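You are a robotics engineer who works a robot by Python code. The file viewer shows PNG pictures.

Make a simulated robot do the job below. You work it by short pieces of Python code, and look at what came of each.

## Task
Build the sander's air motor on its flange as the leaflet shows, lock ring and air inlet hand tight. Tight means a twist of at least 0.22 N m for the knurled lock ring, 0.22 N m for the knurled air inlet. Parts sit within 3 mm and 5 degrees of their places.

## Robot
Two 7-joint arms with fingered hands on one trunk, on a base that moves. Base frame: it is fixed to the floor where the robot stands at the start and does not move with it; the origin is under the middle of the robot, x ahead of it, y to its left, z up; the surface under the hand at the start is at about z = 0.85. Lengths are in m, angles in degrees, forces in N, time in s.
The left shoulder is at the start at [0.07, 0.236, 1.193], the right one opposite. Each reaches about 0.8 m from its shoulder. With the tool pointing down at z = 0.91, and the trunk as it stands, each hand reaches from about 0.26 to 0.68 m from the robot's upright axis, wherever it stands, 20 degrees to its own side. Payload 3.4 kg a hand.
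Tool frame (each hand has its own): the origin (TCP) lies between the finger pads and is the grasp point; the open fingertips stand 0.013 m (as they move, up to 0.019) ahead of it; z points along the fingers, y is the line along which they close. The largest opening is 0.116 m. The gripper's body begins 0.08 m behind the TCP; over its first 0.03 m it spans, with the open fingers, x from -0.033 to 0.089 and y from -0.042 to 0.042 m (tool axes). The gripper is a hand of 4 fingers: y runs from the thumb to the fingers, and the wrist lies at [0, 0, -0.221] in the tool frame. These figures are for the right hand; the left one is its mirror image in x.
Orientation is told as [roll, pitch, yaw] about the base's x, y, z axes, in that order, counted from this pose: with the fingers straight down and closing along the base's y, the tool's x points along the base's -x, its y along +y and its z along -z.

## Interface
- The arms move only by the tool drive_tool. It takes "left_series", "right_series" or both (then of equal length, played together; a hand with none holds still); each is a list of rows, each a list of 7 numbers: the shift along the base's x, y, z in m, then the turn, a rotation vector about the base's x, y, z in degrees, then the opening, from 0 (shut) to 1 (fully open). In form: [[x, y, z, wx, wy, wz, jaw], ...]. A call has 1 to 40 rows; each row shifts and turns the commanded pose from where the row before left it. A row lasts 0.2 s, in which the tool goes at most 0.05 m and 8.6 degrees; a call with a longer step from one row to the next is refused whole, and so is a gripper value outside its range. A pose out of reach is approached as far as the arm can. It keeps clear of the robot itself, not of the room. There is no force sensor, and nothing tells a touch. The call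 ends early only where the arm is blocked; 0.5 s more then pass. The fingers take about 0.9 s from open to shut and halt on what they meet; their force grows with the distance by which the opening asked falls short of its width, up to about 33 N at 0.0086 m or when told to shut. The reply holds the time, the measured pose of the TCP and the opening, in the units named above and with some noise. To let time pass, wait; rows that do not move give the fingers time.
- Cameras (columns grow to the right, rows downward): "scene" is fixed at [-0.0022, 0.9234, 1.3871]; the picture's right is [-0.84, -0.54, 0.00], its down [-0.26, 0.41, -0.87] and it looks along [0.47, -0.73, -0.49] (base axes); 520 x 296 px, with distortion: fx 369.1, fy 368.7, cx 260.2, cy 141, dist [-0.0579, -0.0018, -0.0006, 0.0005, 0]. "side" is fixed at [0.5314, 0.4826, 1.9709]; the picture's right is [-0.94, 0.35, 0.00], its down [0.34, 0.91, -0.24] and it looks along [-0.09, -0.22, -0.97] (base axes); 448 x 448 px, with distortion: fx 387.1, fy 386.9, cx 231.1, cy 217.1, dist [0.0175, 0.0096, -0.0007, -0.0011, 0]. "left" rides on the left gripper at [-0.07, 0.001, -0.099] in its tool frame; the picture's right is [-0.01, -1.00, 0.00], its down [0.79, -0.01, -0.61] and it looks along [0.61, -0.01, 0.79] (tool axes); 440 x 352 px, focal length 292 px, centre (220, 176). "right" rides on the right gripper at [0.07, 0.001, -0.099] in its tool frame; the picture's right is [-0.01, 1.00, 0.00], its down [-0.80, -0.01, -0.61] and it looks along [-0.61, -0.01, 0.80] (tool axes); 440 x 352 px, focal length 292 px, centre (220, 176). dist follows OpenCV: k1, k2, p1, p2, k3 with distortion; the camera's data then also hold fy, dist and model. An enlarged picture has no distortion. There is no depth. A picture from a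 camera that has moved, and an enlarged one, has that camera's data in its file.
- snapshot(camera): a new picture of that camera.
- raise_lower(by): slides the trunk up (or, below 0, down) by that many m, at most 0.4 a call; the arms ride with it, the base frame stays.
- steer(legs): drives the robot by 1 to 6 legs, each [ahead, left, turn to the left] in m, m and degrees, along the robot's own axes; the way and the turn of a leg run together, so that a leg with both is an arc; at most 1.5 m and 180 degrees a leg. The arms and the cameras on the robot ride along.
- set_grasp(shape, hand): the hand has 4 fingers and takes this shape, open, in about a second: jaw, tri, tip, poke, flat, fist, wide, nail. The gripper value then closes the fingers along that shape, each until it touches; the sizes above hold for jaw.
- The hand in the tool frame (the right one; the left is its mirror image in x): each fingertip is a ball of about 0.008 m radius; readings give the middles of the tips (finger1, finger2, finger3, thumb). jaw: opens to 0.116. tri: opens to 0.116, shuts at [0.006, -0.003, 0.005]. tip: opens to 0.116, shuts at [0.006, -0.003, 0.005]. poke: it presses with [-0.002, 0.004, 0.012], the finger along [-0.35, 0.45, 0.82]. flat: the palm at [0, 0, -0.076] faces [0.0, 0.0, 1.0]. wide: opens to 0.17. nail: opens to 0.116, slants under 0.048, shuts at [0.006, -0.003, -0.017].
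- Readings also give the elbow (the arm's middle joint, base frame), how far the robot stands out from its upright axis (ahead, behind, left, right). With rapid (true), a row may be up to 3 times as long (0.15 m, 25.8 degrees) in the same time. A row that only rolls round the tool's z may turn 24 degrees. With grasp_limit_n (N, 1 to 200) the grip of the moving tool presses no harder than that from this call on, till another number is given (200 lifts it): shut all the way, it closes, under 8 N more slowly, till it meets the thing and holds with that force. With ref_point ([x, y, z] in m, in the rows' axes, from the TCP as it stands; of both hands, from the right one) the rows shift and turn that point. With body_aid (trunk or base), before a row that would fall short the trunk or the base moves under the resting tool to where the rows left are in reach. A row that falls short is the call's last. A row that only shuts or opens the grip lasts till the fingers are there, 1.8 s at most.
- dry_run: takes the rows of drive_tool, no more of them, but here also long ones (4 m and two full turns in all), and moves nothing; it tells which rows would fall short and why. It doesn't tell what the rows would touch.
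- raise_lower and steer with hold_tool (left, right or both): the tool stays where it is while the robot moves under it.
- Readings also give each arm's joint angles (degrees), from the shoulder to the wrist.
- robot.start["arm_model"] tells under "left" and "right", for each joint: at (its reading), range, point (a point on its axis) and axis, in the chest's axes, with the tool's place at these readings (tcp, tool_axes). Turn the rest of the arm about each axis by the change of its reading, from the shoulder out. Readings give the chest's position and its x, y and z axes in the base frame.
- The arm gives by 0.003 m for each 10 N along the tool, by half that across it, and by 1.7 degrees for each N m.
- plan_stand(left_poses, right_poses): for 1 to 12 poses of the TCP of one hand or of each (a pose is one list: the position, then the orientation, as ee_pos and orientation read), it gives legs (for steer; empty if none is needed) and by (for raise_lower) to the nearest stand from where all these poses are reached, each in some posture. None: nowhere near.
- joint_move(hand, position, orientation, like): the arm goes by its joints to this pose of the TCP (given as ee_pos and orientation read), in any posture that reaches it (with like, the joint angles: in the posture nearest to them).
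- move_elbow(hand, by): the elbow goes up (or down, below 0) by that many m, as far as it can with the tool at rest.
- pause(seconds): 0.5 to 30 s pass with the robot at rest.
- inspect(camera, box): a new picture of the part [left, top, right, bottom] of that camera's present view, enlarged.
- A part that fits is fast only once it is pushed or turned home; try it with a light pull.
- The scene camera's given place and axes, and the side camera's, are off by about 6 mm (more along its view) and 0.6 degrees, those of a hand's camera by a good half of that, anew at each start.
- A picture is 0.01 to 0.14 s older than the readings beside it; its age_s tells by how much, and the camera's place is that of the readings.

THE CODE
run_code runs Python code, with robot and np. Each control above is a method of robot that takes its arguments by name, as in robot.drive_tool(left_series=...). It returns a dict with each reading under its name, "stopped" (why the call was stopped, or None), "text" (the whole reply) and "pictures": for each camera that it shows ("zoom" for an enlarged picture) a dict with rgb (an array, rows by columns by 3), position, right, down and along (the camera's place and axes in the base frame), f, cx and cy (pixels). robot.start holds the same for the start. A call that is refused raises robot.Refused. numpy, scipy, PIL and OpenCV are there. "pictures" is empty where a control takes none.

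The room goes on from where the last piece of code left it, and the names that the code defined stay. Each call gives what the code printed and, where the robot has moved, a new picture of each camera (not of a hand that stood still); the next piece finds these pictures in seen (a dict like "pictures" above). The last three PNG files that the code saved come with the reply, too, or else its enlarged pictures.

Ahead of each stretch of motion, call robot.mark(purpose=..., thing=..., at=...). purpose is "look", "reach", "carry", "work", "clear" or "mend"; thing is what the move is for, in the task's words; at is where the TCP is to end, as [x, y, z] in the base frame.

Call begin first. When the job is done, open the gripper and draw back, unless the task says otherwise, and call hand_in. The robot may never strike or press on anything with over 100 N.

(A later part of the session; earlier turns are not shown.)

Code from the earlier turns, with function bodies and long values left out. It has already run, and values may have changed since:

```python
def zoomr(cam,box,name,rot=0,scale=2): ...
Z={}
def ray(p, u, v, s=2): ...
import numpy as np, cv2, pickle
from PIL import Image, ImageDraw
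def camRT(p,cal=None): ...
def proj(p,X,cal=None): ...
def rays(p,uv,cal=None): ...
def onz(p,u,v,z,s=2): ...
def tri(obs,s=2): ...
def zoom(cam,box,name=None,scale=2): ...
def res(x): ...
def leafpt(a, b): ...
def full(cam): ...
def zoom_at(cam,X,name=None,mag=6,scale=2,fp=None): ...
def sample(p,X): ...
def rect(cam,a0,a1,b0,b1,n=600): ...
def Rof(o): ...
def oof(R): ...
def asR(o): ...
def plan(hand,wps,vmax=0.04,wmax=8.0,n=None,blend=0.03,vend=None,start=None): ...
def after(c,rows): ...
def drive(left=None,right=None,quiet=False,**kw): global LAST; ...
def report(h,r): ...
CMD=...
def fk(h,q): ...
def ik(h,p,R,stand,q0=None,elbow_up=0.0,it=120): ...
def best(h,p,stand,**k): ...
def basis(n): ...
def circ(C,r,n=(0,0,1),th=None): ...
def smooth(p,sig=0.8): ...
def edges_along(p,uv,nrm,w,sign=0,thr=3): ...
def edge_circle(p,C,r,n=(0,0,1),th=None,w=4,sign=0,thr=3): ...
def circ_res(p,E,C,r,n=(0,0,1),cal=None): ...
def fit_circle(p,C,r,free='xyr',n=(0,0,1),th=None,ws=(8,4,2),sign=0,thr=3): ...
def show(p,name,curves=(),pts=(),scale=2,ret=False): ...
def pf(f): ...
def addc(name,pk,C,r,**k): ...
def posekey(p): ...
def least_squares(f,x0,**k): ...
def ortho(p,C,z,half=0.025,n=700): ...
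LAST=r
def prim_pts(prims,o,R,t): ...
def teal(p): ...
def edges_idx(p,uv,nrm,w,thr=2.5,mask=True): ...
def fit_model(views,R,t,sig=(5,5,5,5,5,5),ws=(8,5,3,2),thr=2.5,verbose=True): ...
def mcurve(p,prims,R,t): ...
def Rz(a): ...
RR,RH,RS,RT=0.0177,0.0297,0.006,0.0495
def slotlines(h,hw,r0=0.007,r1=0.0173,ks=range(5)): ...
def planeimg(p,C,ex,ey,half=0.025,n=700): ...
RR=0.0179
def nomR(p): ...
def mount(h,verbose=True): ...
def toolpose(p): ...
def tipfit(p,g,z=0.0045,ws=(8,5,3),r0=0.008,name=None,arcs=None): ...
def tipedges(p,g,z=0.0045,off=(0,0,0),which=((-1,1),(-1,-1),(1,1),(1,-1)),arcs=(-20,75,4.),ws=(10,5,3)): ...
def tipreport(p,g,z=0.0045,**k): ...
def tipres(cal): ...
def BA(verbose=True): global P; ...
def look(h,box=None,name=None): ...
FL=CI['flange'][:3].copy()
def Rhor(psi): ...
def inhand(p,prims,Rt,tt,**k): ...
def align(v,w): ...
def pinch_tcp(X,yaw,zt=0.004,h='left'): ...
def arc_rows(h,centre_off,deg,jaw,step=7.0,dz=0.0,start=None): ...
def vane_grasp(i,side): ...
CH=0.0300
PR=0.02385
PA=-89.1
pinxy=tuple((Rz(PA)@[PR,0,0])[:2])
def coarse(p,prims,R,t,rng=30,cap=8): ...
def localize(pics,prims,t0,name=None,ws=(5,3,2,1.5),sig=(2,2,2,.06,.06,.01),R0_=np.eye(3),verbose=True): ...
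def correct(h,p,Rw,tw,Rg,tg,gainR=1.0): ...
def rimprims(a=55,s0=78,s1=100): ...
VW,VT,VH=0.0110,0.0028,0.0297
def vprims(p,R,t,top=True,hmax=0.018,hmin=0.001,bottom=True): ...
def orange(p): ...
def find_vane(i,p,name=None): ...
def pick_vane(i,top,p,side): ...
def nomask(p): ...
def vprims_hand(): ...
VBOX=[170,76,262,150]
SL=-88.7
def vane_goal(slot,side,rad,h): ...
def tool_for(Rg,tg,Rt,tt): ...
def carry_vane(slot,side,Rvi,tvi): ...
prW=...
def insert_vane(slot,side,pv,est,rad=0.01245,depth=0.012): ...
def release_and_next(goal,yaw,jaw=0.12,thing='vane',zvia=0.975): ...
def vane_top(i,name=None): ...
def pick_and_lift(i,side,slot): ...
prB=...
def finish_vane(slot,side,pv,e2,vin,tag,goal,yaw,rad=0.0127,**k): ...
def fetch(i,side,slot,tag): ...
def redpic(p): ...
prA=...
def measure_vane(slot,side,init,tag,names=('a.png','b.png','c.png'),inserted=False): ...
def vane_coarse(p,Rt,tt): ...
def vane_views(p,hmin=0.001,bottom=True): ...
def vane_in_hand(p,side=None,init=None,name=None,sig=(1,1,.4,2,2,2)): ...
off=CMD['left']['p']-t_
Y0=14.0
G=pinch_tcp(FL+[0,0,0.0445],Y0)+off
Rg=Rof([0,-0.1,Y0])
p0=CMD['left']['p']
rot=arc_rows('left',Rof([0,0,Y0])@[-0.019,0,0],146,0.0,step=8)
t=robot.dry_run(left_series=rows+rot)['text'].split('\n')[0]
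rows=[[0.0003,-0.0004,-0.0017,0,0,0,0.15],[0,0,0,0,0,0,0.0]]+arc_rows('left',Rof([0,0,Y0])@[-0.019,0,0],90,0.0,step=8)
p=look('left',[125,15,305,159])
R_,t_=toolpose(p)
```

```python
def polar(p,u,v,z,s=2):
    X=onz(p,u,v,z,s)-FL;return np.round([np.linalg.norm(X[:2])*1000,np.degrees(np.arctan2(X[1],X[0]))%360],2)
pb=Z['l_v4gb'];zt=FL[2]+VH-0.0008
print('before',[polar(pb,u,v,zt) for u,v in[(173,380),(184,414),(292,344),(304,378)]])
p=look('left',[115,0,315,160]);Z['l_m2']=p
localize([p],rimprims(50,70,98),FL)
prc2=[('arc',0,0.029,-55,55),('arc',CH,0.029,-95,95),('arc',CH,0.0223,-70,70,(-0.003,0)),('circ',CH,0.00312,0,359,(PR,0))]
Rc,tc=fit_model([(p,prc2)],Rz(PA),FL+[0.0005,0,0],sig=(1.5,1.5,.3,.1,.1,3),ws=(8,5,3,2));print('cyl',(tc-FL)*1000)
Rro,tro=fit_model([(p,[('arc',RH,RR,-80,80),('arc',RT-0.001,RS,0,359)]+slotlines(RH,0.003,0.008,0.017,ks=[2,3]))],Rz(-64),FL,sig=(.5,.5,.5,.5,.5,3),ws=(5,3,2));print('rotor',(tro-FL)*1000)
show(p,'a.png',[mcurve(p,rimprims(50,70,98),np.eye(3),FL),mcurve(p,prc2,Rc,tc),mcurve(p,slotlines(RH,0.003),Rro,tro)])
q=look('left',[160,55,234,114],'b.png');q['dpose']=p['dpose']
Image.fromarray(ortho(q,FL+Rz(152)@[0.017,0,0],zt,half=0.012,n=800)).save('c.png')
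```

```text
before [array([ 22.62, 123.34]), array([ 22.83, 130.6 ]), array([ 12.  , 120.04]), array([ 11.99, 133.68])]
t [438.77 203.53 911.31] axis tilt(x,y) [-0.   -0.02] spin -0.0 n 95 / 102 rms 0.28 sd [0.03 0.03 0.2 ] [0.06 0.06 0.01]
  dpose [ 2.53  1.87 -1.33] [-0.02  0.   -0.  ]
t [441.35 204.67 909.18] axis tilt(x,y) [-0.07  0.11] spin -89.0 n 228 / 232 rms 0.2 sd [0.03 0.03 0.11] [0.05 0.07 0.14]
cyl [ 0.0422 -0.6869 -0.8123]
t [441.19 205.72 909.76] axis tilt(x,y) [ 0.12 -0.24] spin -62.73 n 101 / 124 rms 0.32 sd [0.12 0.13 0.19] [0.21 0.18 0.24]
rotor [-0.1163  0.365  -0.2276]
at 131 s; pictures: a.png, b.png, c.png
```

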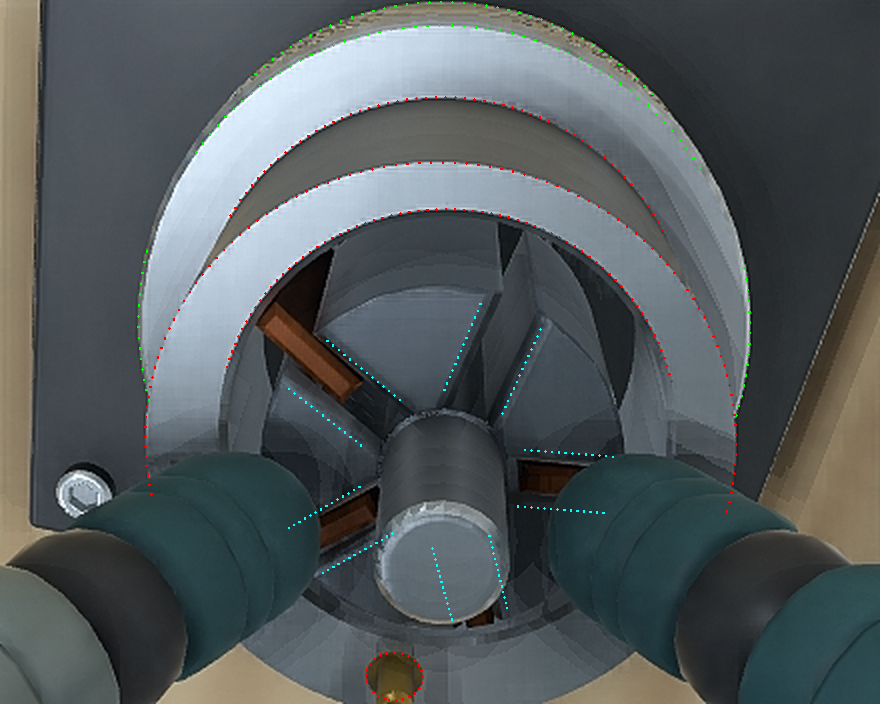

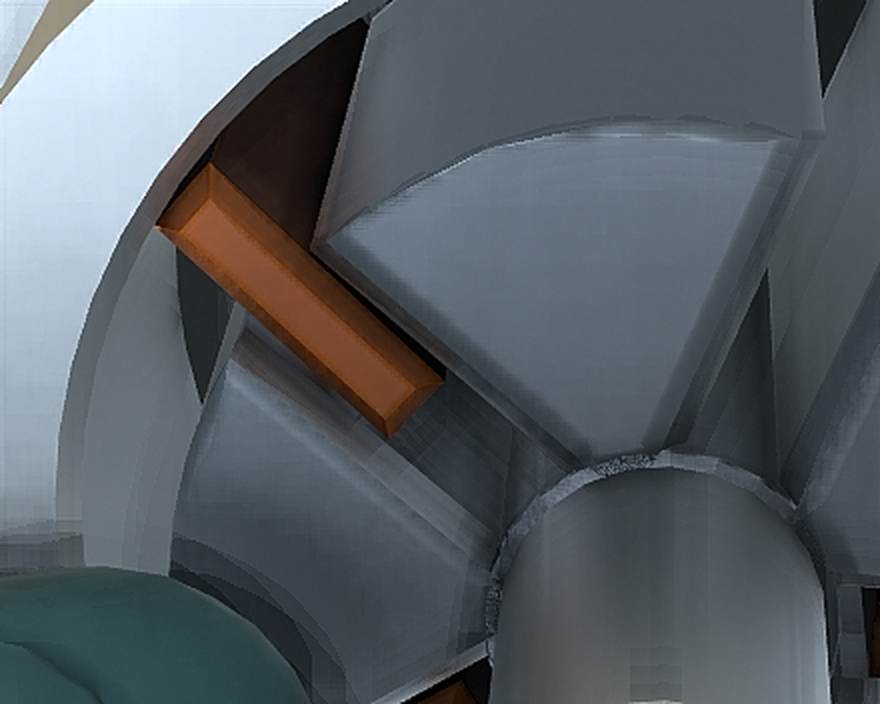

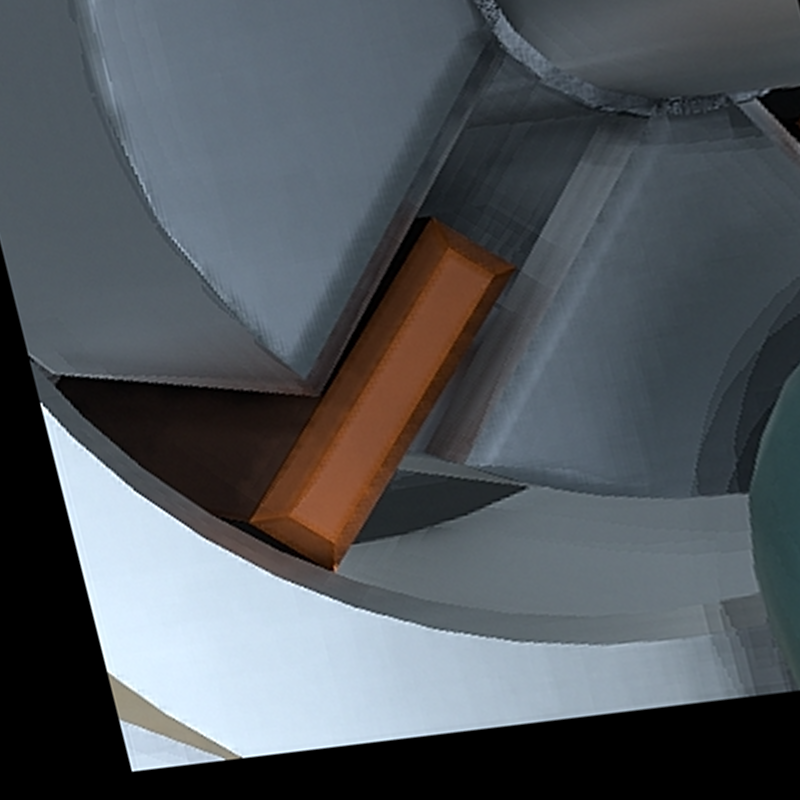

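```python
import inspect as _i
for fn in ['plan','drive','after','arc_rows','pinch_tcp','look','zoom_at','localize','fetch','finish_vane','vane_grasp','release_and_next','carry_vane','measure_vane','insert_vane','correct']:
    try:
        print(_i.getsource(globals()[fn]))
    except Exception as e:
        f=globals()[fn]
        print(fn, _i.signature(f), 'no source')
print(CMD)
pl=look('left',None,'l.png') if False else None
```

```text
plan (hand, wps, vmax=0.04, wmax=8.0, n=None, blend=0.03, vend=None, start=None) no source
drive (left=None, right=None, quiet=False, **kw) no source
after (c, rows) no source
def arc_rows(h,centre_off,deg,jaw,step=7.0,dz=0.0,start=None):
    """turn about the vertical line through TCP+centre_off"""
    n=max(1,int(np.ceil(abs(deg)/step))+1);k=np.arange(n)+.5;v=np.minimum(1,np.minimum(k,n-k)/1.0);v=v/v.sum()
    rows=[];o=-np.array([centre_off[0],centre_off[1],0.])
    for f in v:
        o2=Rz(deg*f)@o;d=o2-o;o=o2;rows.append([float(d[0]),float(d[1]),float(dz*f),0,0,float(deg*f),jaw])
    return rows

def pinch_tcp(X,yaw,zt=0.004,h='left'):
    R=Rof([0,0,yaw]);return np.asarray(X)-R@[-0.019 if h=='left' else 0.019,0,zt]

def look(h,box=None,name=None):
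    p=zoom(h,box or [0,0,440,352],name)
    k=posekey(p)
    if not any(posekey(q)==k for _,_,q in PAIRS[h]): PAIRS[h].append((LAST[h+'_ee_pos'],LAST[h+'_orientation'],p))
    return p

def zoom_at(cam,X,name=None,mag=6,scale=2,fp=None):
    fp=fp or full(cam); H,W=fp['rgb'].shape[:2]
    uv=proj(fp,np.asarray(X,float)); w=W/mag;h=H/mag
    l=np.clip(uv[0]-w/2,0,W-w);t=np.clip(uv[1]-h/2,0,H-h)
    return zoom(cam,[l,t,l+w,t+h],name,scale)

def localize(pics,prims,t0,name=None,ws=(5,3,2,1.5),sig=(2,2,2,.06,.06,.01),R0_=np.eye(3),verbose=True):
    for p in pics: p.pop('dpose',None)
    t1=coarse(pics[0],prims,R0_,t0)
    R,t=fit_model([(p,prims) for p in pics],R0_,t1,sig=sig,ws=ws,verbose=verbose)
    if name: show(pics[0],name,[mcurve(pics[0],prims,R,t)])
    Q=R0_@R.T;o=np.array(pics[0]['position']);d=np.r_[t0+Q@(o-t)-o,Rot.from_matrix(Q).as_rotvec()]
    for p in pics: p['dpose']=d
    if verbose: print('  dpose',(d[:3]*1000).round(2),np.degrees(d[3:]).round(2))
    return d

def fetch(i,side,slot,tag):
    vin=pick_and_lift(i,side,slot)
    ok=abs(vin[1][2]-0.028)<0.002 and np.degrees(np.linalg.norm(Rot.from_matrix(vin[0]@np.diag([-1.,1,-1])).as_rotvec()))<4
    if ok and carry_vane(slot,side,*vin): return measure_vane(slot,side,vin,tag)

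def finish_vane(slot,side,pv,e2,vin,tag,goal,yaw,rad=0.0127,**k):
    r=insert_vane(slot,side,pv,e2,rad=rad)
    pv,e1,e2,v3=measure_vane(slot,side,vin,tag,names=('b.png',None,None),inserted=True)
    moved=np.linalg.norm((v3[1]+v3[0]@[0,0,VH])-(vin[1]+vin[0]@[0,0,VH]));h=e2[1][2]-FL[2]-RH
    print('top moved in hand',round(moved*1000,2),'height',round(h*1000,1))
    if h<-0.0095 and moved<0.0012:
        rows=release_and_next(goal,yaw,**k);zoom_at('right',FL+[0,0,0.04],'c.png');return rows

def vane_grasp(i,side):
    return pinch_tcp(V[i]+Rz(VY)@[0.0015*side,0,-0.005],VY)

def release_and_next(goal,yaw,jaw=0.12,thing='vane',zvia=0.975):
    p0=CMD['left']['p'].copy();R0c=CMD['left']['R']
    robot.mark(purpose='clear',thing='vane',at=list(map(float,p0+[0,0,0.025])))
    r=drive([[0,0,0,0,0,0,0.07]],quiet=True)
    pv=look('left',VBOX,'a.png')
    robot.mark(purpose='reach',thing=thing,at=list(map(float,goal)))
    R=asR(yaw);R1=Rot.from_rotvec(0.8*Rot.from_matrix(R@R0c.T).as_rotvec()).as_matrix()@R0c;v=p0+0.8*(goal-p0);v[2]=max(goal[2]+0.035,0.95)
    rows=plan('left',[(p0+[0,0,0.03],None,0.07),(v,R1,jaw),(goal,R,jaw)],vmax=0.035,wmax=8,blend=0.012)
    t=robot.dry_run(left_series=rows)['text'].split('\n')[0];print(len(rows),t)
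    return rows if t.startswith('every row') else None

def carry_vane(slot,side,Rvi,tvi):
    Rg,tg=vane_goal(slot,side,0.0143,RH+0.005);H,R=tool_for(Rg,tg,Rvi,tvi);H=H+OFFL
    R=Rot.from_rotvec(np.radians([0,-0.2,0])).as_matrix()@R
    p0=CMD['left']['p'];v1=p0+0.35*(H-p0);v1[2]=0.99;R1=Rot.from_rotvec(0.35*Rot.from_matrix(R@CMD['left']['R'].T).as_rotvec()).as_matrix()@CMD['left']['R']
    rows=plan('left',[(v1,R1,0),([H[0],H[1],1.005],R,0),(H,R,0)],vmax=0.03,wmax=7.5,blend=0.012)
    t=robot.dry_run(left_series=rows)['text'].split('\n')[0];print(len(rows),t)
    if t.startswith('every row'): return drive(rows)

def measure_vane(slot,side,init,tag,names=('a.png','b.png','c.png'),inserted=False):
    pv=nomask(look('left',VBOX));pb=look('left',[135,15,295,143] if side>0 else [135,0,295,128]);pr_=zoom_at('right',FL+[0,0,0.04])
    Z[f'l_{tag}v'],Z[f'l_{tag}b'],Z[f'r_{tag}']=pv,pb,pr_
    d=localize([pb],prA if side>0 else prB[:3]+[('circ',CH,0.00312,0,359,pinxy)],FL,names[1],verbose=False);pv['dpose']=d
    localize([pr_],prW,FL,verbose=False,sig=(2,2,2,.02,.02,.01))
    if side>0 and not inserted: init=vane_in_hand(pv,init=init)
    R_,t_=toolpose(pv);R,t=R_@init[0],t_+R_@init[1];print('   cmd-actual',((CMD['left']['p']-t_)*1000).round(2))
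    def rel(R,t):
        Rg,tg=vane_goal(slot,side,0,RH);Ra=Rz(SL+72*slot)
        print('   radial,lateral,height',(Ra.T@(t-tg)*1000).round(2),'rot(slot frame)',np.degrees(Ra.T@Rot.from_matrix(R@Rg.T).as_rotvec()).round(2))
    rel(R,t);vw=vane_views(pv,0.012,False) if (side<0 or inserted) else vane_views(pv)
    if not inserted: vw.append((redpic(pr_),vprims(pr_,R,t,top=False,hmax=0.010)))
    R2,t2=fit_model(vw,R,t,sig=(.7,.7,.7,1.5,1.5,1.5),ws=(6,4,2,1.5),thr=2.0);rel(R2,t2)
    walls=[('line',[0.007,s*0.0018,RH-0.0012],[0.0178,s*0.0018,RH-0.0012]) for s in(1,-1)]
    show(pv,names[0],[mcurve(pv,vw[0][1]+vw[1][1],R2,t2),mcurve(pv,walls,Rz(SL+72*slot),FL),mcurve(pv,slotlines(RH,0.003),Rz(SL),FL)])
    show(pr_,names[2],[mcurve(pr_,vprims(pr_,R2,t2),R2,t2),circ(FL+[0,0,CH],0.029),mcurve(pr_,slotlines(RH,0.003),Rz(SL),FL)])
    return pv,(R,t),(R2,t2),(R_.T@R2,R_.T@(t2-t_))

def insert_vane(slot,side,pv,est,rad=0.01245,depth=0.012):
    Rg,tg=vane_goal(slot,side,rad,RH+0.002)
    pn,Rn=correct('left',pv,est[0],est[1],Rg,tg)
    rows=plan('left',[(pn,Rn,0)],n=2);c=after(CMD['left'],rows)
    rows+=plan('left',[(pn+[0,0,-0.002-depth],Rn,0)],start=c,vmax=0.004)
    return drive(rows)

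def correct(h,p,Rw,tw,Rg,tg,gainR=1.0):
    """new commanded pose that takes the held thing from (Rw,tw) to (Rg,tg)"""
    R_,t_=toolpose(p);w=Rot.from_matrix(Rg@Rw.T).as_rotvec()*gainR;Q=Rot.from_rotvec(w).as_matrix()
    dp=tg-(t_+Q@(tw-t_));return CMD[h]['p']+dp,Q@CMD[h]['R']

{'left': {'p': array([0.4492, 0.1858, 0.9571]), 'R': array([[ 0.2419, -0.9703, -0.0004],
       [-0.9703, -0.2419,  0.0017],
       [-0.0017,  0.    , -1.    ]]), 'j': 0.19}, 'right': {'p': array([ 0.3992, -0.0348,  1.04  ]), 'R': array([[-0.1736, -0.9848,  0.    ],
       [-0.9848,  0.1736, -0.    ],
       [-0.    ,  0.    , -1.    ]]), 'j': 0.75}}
at 131 s; pictures: none, as the robot has not moved
```

```python
pl=look('left',[110,60,330,236],'a.png')
pr=zoom_at('right',FL+[0,0,0.04],'b.png')
ps=zoom_at('side',FL+[0,0,0.03],'c.png')
```

```text
at 131 s; pictures: a.png, b.png, c.png
```

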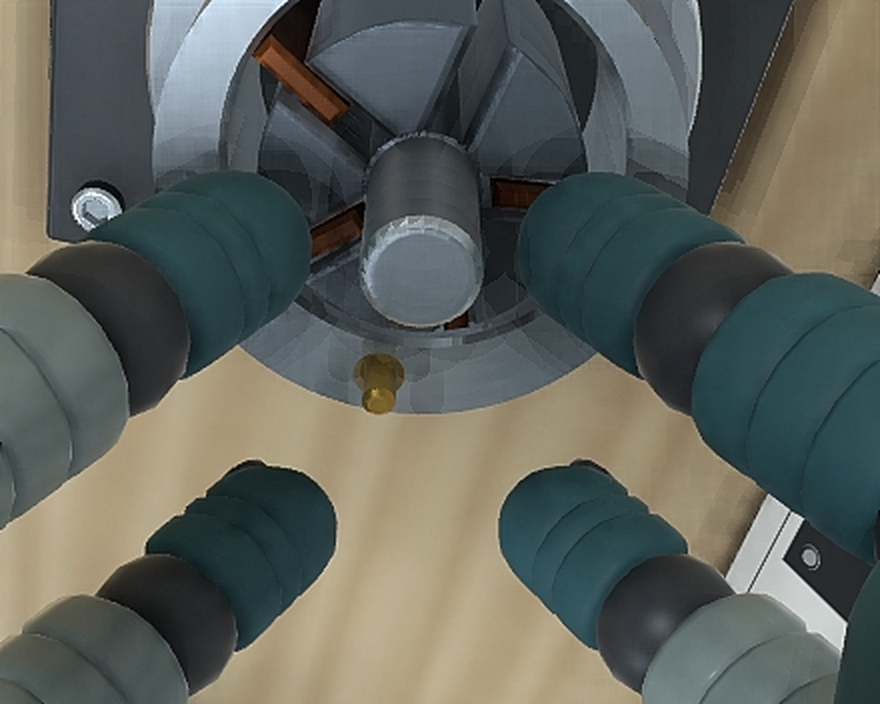

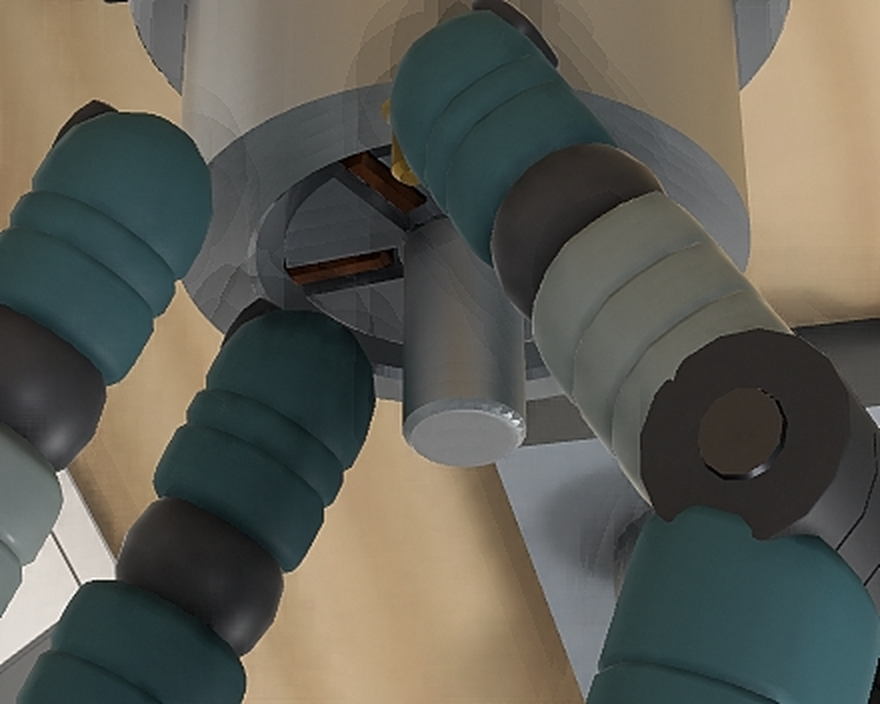

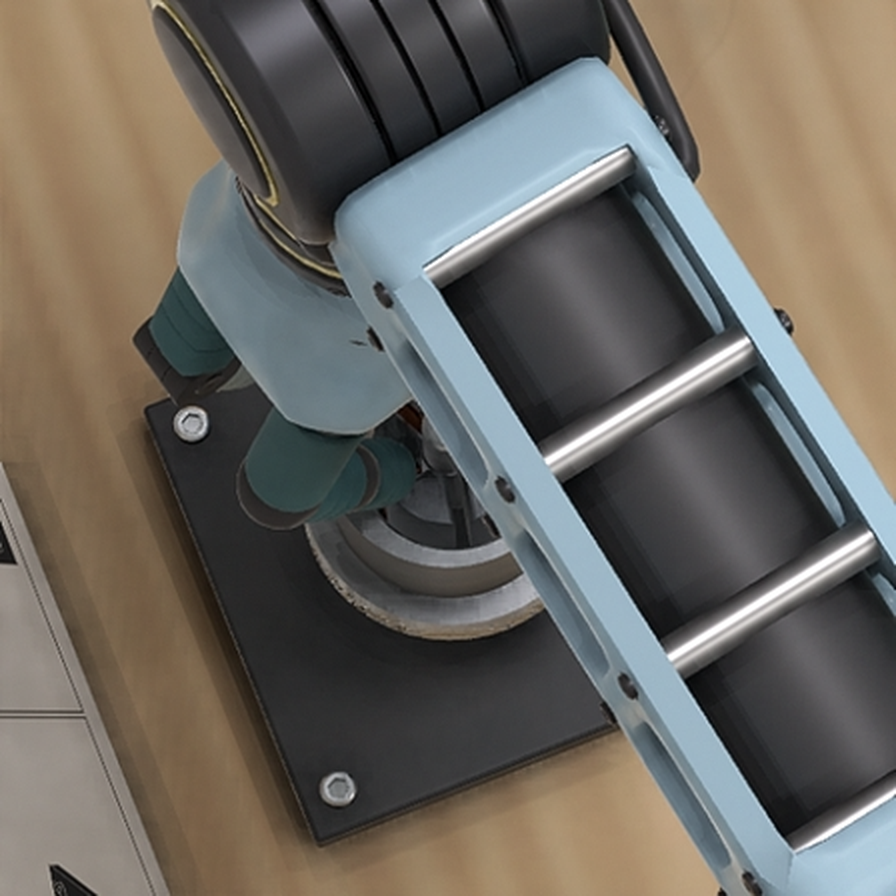

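```python
print(prA); print(prB); print(prW)
print({k:v for k,v in LAST.items() if k.startswith('left')})
pb=look('left',[135,15,295,143])
pv=look('left',[110,60,330,236])
import inspect as _i
print(VBOX,RH,CH,VH,SL)
show(pb,'a.png',[mcurve(pb,prB,np.eye(3),FL)])
```

```text
[('arc', 0, 0.03495, -50, 50), ('arc', np.float64(-0.01366308835185015), 0.03545, -40, 40), ('arc', -0.0005, 0.03545, 80, 98), ('arc', -0.0005, 0.03545, -98, -80), ('arc', 0, 0.029, -55, 55), ('arc', 0.03, 0.029, -75, 75), ('arc', 0.03, 0.0223, -60, 60, (np.float64(-4.7121951935462536e-05), np.float64(0.0029996298974449822))), ('circ', 0.03, 0.00312, 0, 359, (np.float64(0.00037461951788692716), np.float64(-0.023847057684687607)))]
[('circ', 0.03, 0.029, 0, 359), ('arc', -0.0005, 0.03545, 55, 100), ('arc', -0.0005, 0.03545, -100, -55), ('arc', 0.0485, 0.006, 0, 359), ('circ', 0.03, 0.0223, 0, 359, (np.float64(-4.7121951935462536e-05), np.float64(0.0029996298974449822)))]
[('circ', 0.03, 0.029, 0, 359), ('sil', 0.029, 0.012, 0.028, 1), ('sil', 0.029, 0.012, 0.028, -1), ('arc', -0.0005, 0.03545, 60, 100), ('arc', -0.0005, 0.03545, -100, -60)]
{'left_ee_pos': [0.445, 0.1862, 0.9563], 'left_orientation': [0.0, -0.2, 103.8], 'left_finger_gap': 0.0215, 'left_shape': 'tip', 'left_fingertips': [[-0.0192, 0.0176, 0.0052], [0.0188, 0.0176, 0.0038], [0.0193, -0.0185, 0.004], [-0.0176, -0.0192, 0.0056]], 'left_joint angles': [77.2, 27.7, -80.4, 107.9, -99.8, 96.9, 92.5], 'left_elbow': [0.3564, 0.4783, 1.1501], "left joints allow a turn about the tool's z of": [260.0, -80.0]}
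[170, 76, 262, 150] 0.0297 0.03 0.0297 -88.7
at 131 s; pictures: a.png
```

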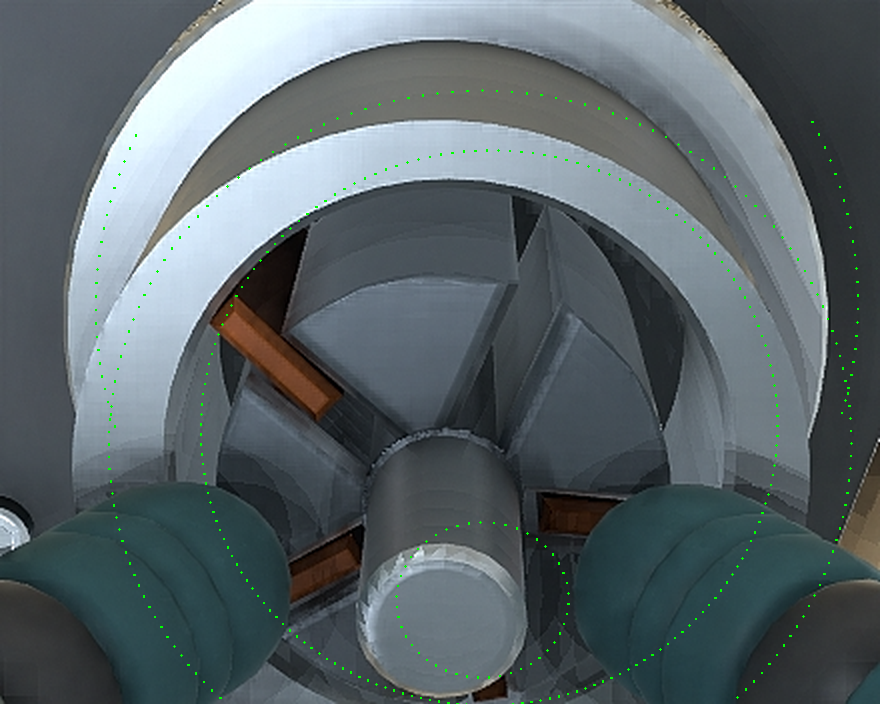

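```python
prL=prA[:7]+[('arc',0.0485,0.006,0,359)]
d=localize([pb],prL,FL,'a.png')
R_,t_=toolpose(pb)
print('actual TCP',t_.round(4),'cmd-actual',((CMD['left']['p']-t_)*1000).round(2),oof(R_))
ft=np.array(LAST['left_fingertips']);mid=(ft[0]+ft[3])/2
print('pair mid rel FL',((t_+R_@mid-FL)*1000).round(2),' in tool axes',(R_.T@(t_+R_@mid-FL)*1000).round(2))
for k in (0,3):
    X=t_+R_@ft[k];print(k,((X-FL)*1000).round(2))
show(pb,'b.png',[mcurve(pb,prL,np.eye(3),FL)],pts=[t_+R_@ft[0],t_+R_@ft[3]])
```

```text
t [438.79 202.81 910.19] axis tilt(x,y) [-0.04  0.07] spin 0.0 n 203 / 216 rms 0.22 sd [0.02 0.03 0.13] [0.04 0.04 0.01]
  dpose [ 2.6   2.37 -0.13] [0.07 0.04 0.  ]
actual TCP [0.4455 0.1871 0.9568] cmd-actual [ 3.68 -1.34  0.28] [  0.1771  -0.0167 103.8071]
pair mid rel FL [ 0.55 -0.2  41.4 ]  in tool axes [  0.31  -0.35 -41.41]
0 [-17.51  -3.82  41.66]
3 [18.6   3.41 41.15]
Traceback (most recent call last):
  File "code91", line 10, in <module>
    show(pb,'b.png',[mcurve(pb,prL,np.eye(3),FL)],pts=[t_+R_@ft[0],t_+R_@ft[3]])
    ~~~~^^^^^^^^^^^^^^^^^^^^^^^^^^^^^^^^^^^^^^^^^^^^^^^^^^^^^^^^^^^^^^^^^^^^^^^^
TypeError: cannot unpack non-iterable numpy.float64 object
at 131 s; pictures: a.png
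```

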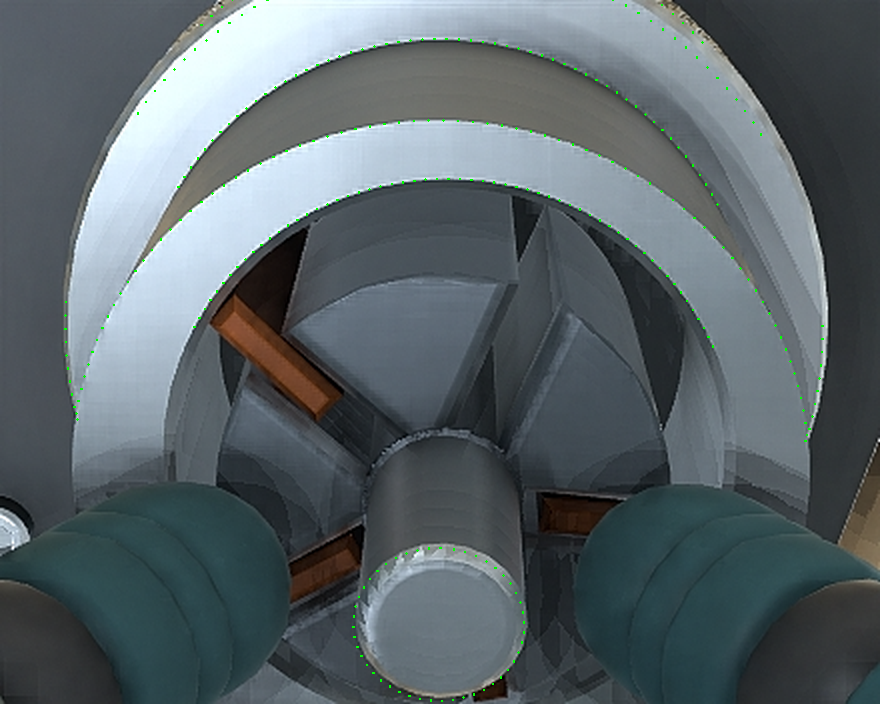

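```python
SHAFT=[('circ',0.0485,0.006,0,359),('sil',0.006,0.033,0.048,1),('sil',0.006,0.033,0.048,-1)]
R=CMD['left']['R'];off=R@np.array([-0.0187,0,0])
robot.mark(purpose='mend',thing='rotor and vane',at=list(map(float,CMD['left']['p']+off-Rz(16)@off)))
r=drive([[-0.0004,0.0002,0,0,0,0,0.1],[0,0,0,0,0,0,0]],grasp_limit_n=24)
print(LAST['left_fingertips'],LAST['left_finger_gap'])
pb=look('left',[135,15,295,143]);d=localize([pb],prA[:7],FL)
R_,t_=toolpose(pb);ft=np.array(LAST['left_fingertips']);mid=(ft[0]+ft[3])/2
print('pair mid rel FL',((t_+R_@mid-FL)*1000).round(2))
show(pb,'a.png',[mcurve(pb,prL+slotlines(RH,0.003),np.eye(3),FL)[:0] if False else mcurve(pb,prL,np.eye(3),FL),mcurve(pb,slotlines(RH,0.003),Rz(SL+26),FL)])
pr=zoom_at('right',FL+[0,0,0.04],'b.png')
```

```text
left t 131.6 cmd [0.4488 0.186  0.9571] [  0.   -0.1 104. ] 0 | read [0.4445, 0.1867, 0.9566] [0.0, -0.1, 103.8] gap 0.0111 q [77.2, 27.9, -80.4, 108.3, -99.8, 96.9, 92.6]
[[-0.0196, 0.0112, 0.0034], [0.0189, 0.0051, 0.0015], [0.0195, -0.0056, 0.0011], [-0.0177, -0.0111, 0.0028]] 0.0111
t [439.53 203.09 910.29] axis tilt(x,y) [-0.02 -0.01] spin -0.0 n 198 / 202 rms 0.21 sd [0.02 0.03 0.15] [0.04 0.04 0.01]
  dpose [ 1.83  2.29 -0.3 ] [-0.01  0.02  0.  ]
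pair mid rel FL [-0.99  0.28 43.42]
at 132 s; pictures: scene, left, side, a.png, b.png
```

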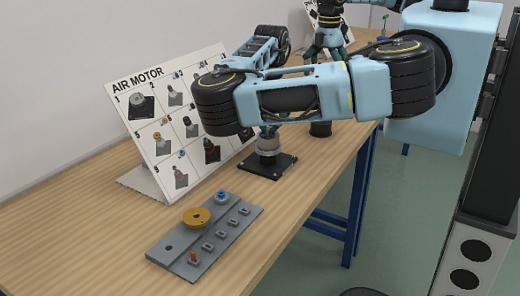

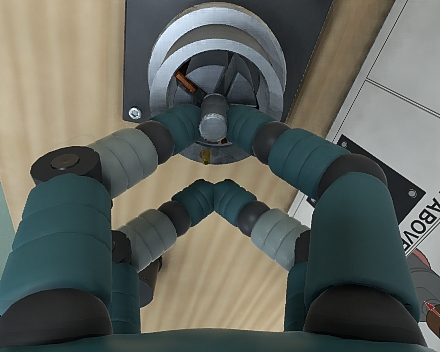

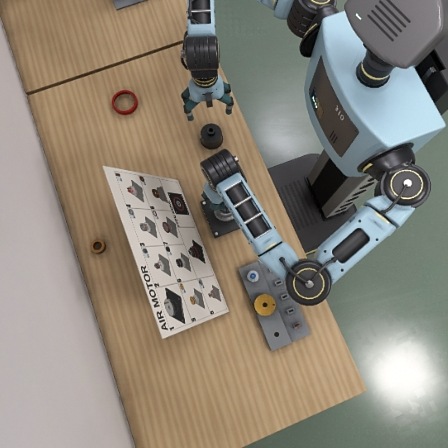

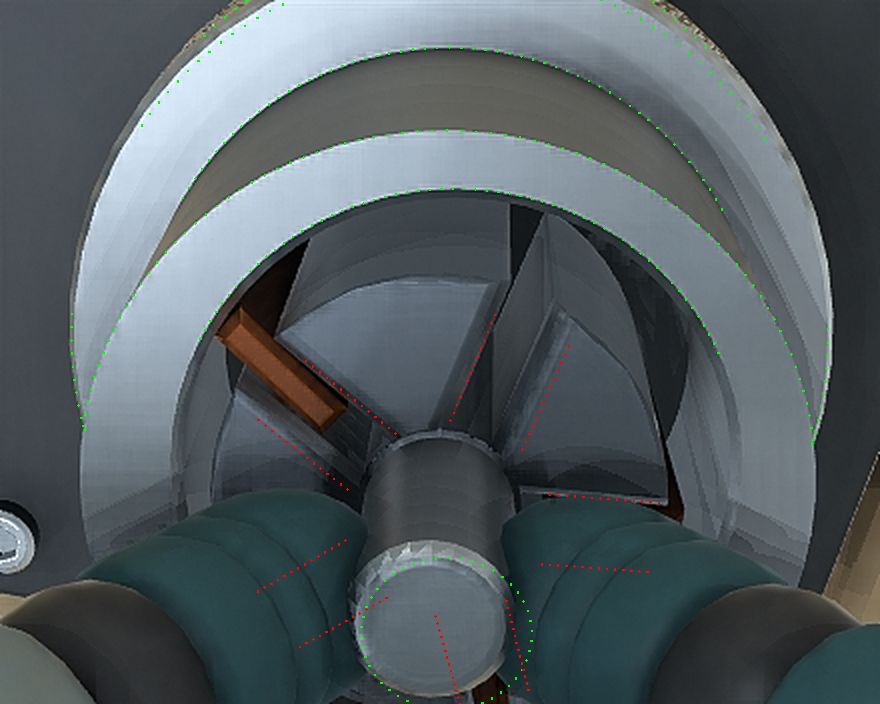

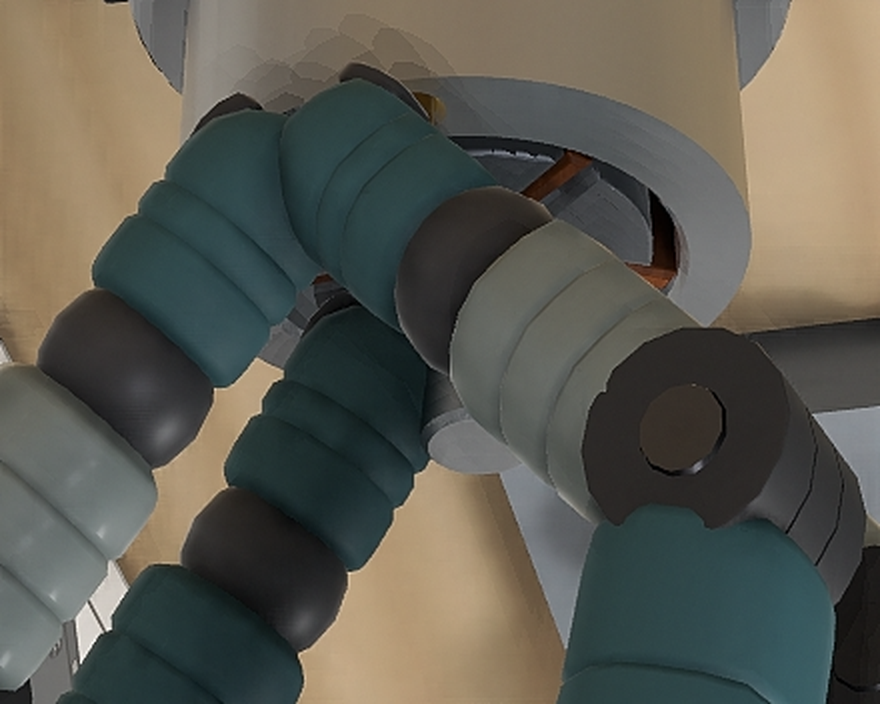

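```python
R=CMD['left']['R'];off=R@np.array([-0.0187,0,0])
rows=[[0.0011,-0.0004,-0.0006,0,0,0,0]]+arc_rows('left',off,16,0,step=4.0)
r=drive(rows)
def chk(spin,names=('a.png','b.png')):
    pb=look('left',[135,15,295,143]);yaw=oof(CMD['left']['R'])[2]
    d=localize([pb],prA[:4],FL,verbose=False)
    R_,t_=toolpose(pb);ft=np.array(LAST['left_fingertips']);mid=(ft[0]+ft[3])/2
    print('tips',ft[[0,3]].tolist(),'pair mid rel FL',((t_+R_@mid-FL)*1000).round(2))
    show(pb,names[0],[mcurve(pb,prL,np.eye(3),FL),mcurve(pb,slotlines(RH,0.003),Rz(SL+spin),FL)])
    pr=zoom_at('right',FL+[0,0,0.04],names[1]);return pb,pr
pb,pr=chk(42)
```

```text
left t 133.4 cmd [0.4547 0.1875 0.9565] [  0.   -0.1 120. ] 0 | read [0.4499, 0.1865, 0.9552] [0.1, -0.3, 119.8] gap 0.0096 q [76.5, 27.4, -79.6, 106.6, -100.2, 97.6, 107.4]
tips [[-0.0191, 0.0114, 0.0041], [-0.0176, -0.0119, 0.0044]] pair mid rel FL [ 0.42 -1.68 41.07]
at 133 s; pictures: scene, left, side, a.png, b.png
```

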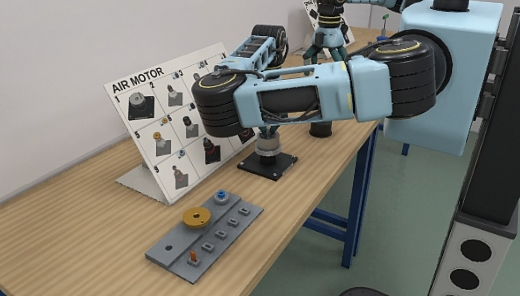

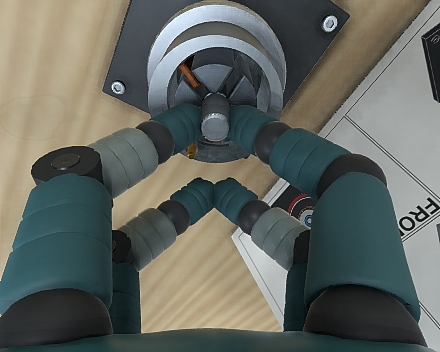

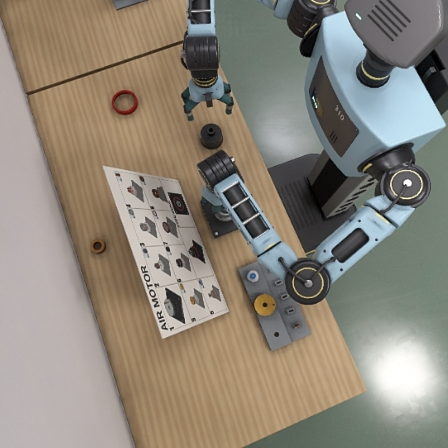

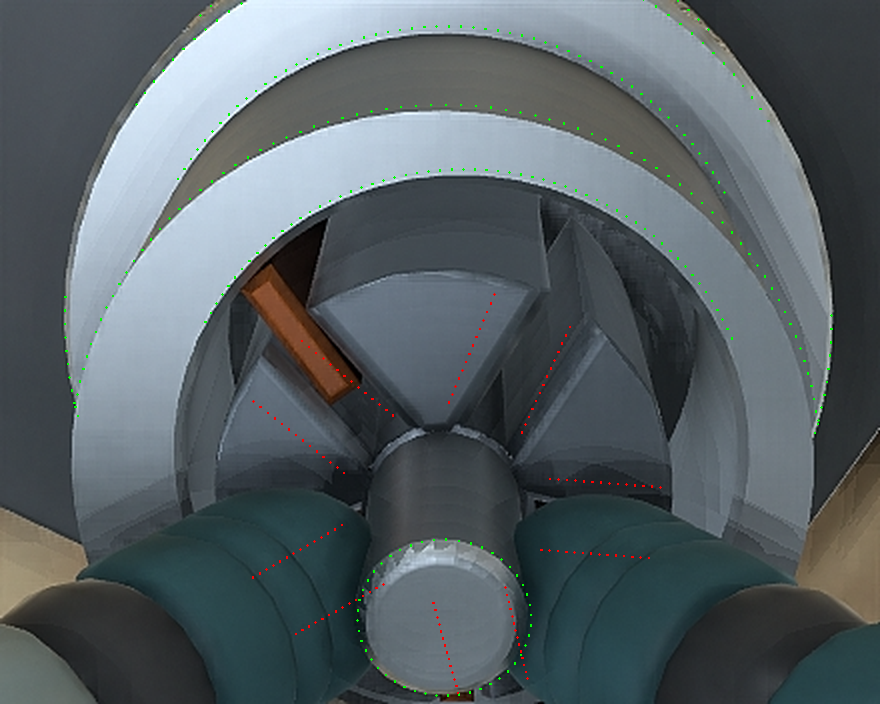

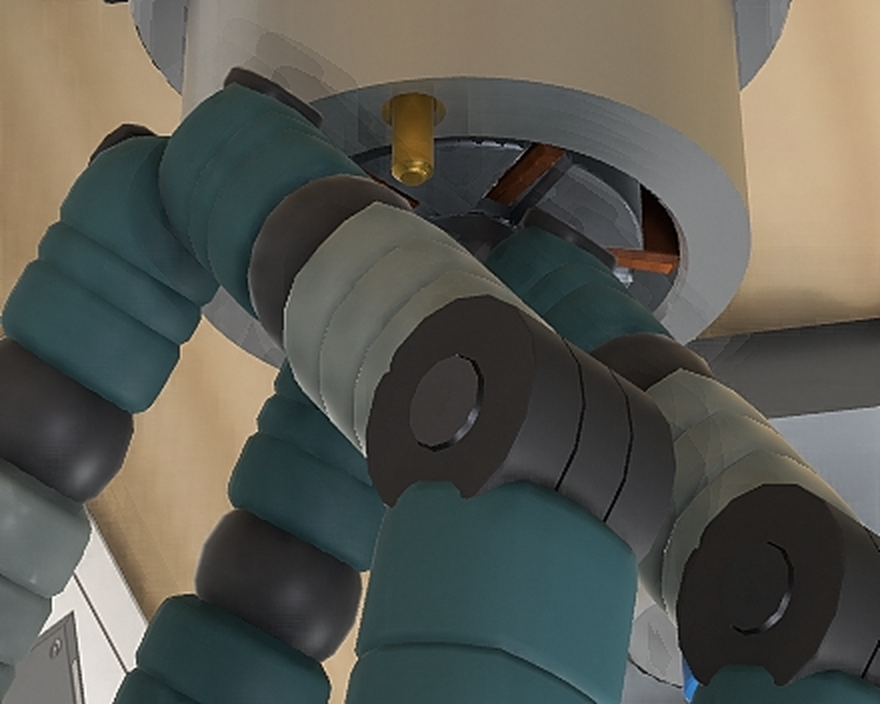

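```python
def rot_about(prims,da):
    out=[]
    for p in prims:
        if p[0]=='arc': out.append((p[0],p[1],p[2],p[3]+da,p[4]+da)+tuple(p[5:]))
        else: out.append(p)
    return out
d=localize([pb],prA[:7],FL,'a.png',ws=(8,5,3,2,1.5))
from PIL import Image, ImageDraw
o=ortho(pb,FL[:2] if False else FL,FL[2]+RH,0.03,900)
print(type(o))
im=o if isinstance(o,Image.Image) else Image.fromarray(np.asarray(o).astype(np.uint8))
im.save('b.png')
```

```text
t [440.73 202.2  910.22] axis tilt(x,y) [-0.08  0.05] spin 0.0 n 204 / 205 rms 0.23 sd [0.02 0.02 0.12] [0.04 0.04 0.01]
  dpose [ 0.78  3.04 -0.16] [ 0.05  0.08 -0.  ]
<class 'numpy.ndarray'>
at 133 s; pictures: a.png, b.png
```

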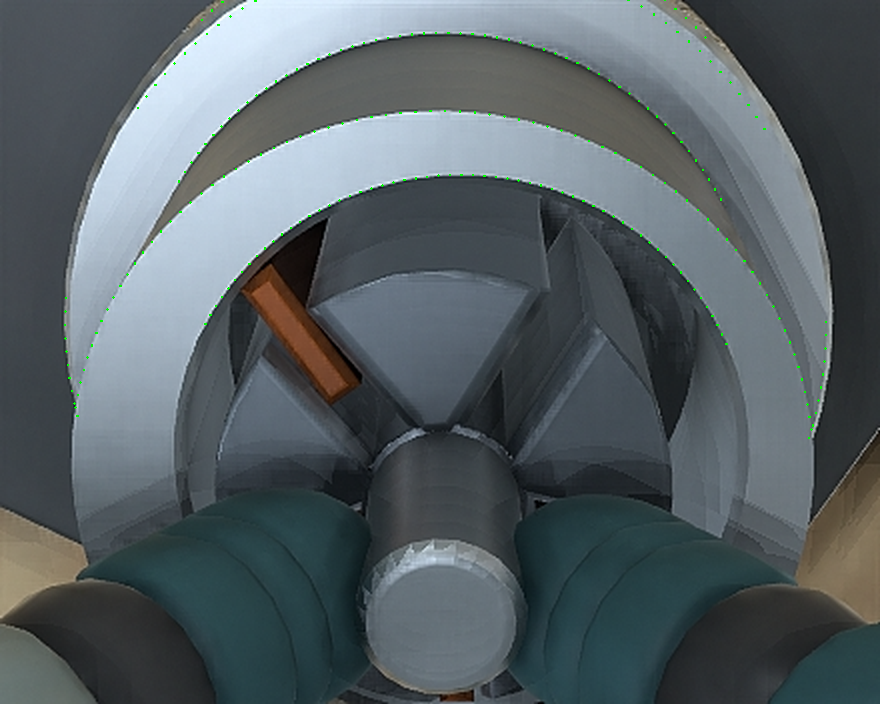

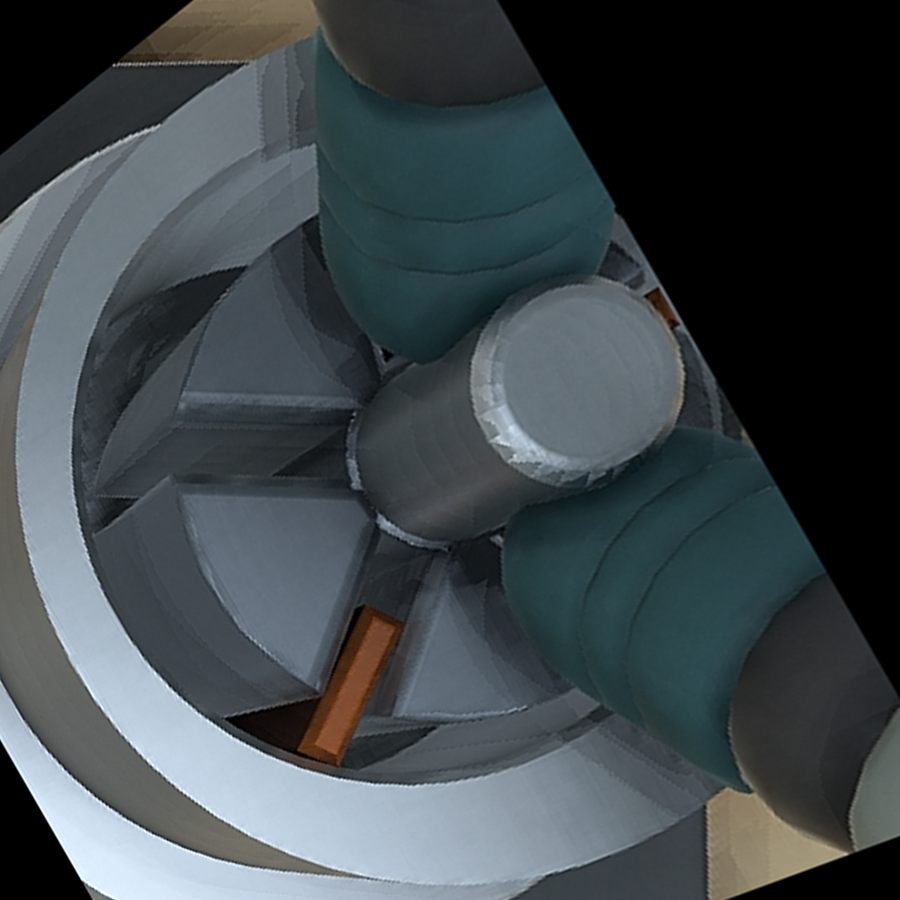

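```python
R_,t_=toolpose(pb);ft=np.array(LAST['left_fingertips']);mid=(ft[0]+ft[3])/2
e=(t_+R_@mid-FL);print('pair mid rel FL',(e*1000).round(2),LAST['left_fingertips'])
R=CMD['left']['R'];off=R@np.array([-0.0187,0,0])
rows=[[0,0,0.0004,0,0,0,0]]+arc_rows('left',off,20,0,step=10.0)
print(np.round(rows,4))
r=drive(rows,grasp_limit_n=33)
def chk(spin,names=('a.png','b.png','c.png')):
    pb=look('left',[135,15,295,143]);yaw=oof(CMD['left']['R'])[2]
    d=localize([pb],prA[:7],FL,verbose=False,ws=(8,5,3,2,1.5))
    R_,t_=toolpose(pb);ft=np.array(LAST['left_fingertips']);mid=(ft[0]+ft[3])/2
    print('tips',ft.tolist(),'pair mid rel FL',((t_+R_@mid-FL)*1000).round(2))
    show(pb,names[0],[mcurve(pb,prL,np.eye(3),FL),mcurve(pb,slotlines(RH,0.003),Rz(SL+spin),FL)])
    Image.fromarray(ortho(pb,FL,FL[2]+RH,0.03,900).astype(np.uint8)).save(names[1])
    pr=zoom_at('right',FL+[0,0,0.04],names[2]);return pb,pr
pb,pr=chk(53)
```

```text
pair mid rel FL [ 0.38 -1.05 42.  ] [[-0.0191, 0.0114, 0.0041], [0.0195, 0.0065, 0.002], [0.0188, -0.0063, 0.0021], [-0.0176, -0.0119, 0.0044]]
[[ 0.      0.      0.0004  0.      0.      0.      0.    ]
 [ 0.0014  0.0009  0.      0.      0.      5.      0.    ]
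 [ 0.0025  0.0021  0.      0.      0.     10.      0.    ]
 [ 0.0011  0.0012  0.      0.      0.      5.      0.    ]]
Traceback (most recent call last):
  File "code95", line 7, in <module>
    r=drive(rows,grasp_limit_n=33)
Refused: row 3 steps farther than a row can; nothing moved
at 133 s; pictures: scene, side
```

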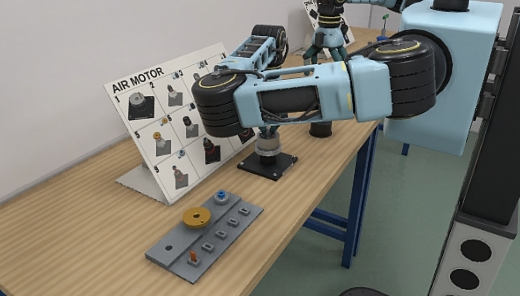

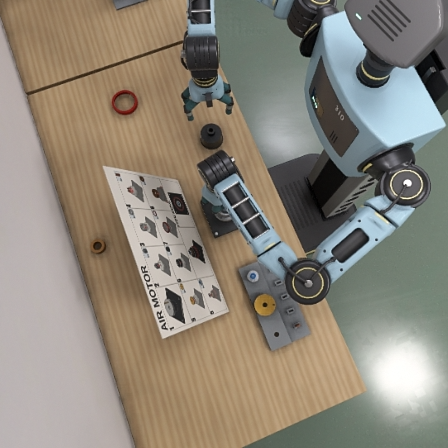

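```python
rows=[[0,0.0005,0.0004,0,0,0,0]]+arc_rows('left',off,16,0,step=8.0)
print(np.round(rows,4))
r=drive(rows,grasp_limit_n=200)
def chk(spin,names=('a.png','b.png','c.png')):
    pb=look('left',[135,15,295,143]);yaw=oof(CMD['left']['R'])[2]
    d=localize([pb],prA[:7],FL,verbose=False,ws=(8,5,3,2,1.5))
    R_,t_=toolpose(pb);ft=np.array(LAST['left_fingertips']);mid=(ft[0]+ft[3])/2
    print('tips',ft.tolist(),'pair mid rel FL',((t_+R_@mid-FL)*1000).round(2))
    show(pb,names[0],[mcurve(pb,prL,np.eye(3),FL),mcurve(pb,slotlines(RH,0.003),Rz(SL+spin),FL)])
    Image.fromarray(ortho(pb,FL,FL[2]+RH,0.03,900).astype(np.uint8)).save(names[1])
    pr=zoom_at('right',FL+[0,0,0.04],names[2]);return pb,pr
pb,pr=chk(49)
```

```text
[[0.     0.0005 0.0004 0.     0.     0.     0.    ]
 [0.0011 0.0007 0.     0.     0.     4.     0.    ]
 [0.0021 0.0016 0.     0.     0.     8.     0.    ]
 [0.0009 0.0009 0.     0.     0.     4.     0.    ]]
left t 134.8 cmd [0.4588 0.1912 0.9569] [  0.   -0.1 136. ] 0 | read [0.4553, 0.1908, 0.9557] [0.0, -0.3, 136.2] gap 0.0084 q [75.9, 27.9, -78.6, 106.2, -100.8, 98.0, 122.5]
tips [[-0.0191, 0.0114, 0.0041], [0.0194, 0.0046, 0.0018], [0.0189, -0.0046, 0.002], [-0.0178, -0.011, 0.0039]] pair mid rel FL [ 0.68 -0.39 42.52]
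at 135 s; pictures: scene, left, side, a.png, b.png, c.png
```

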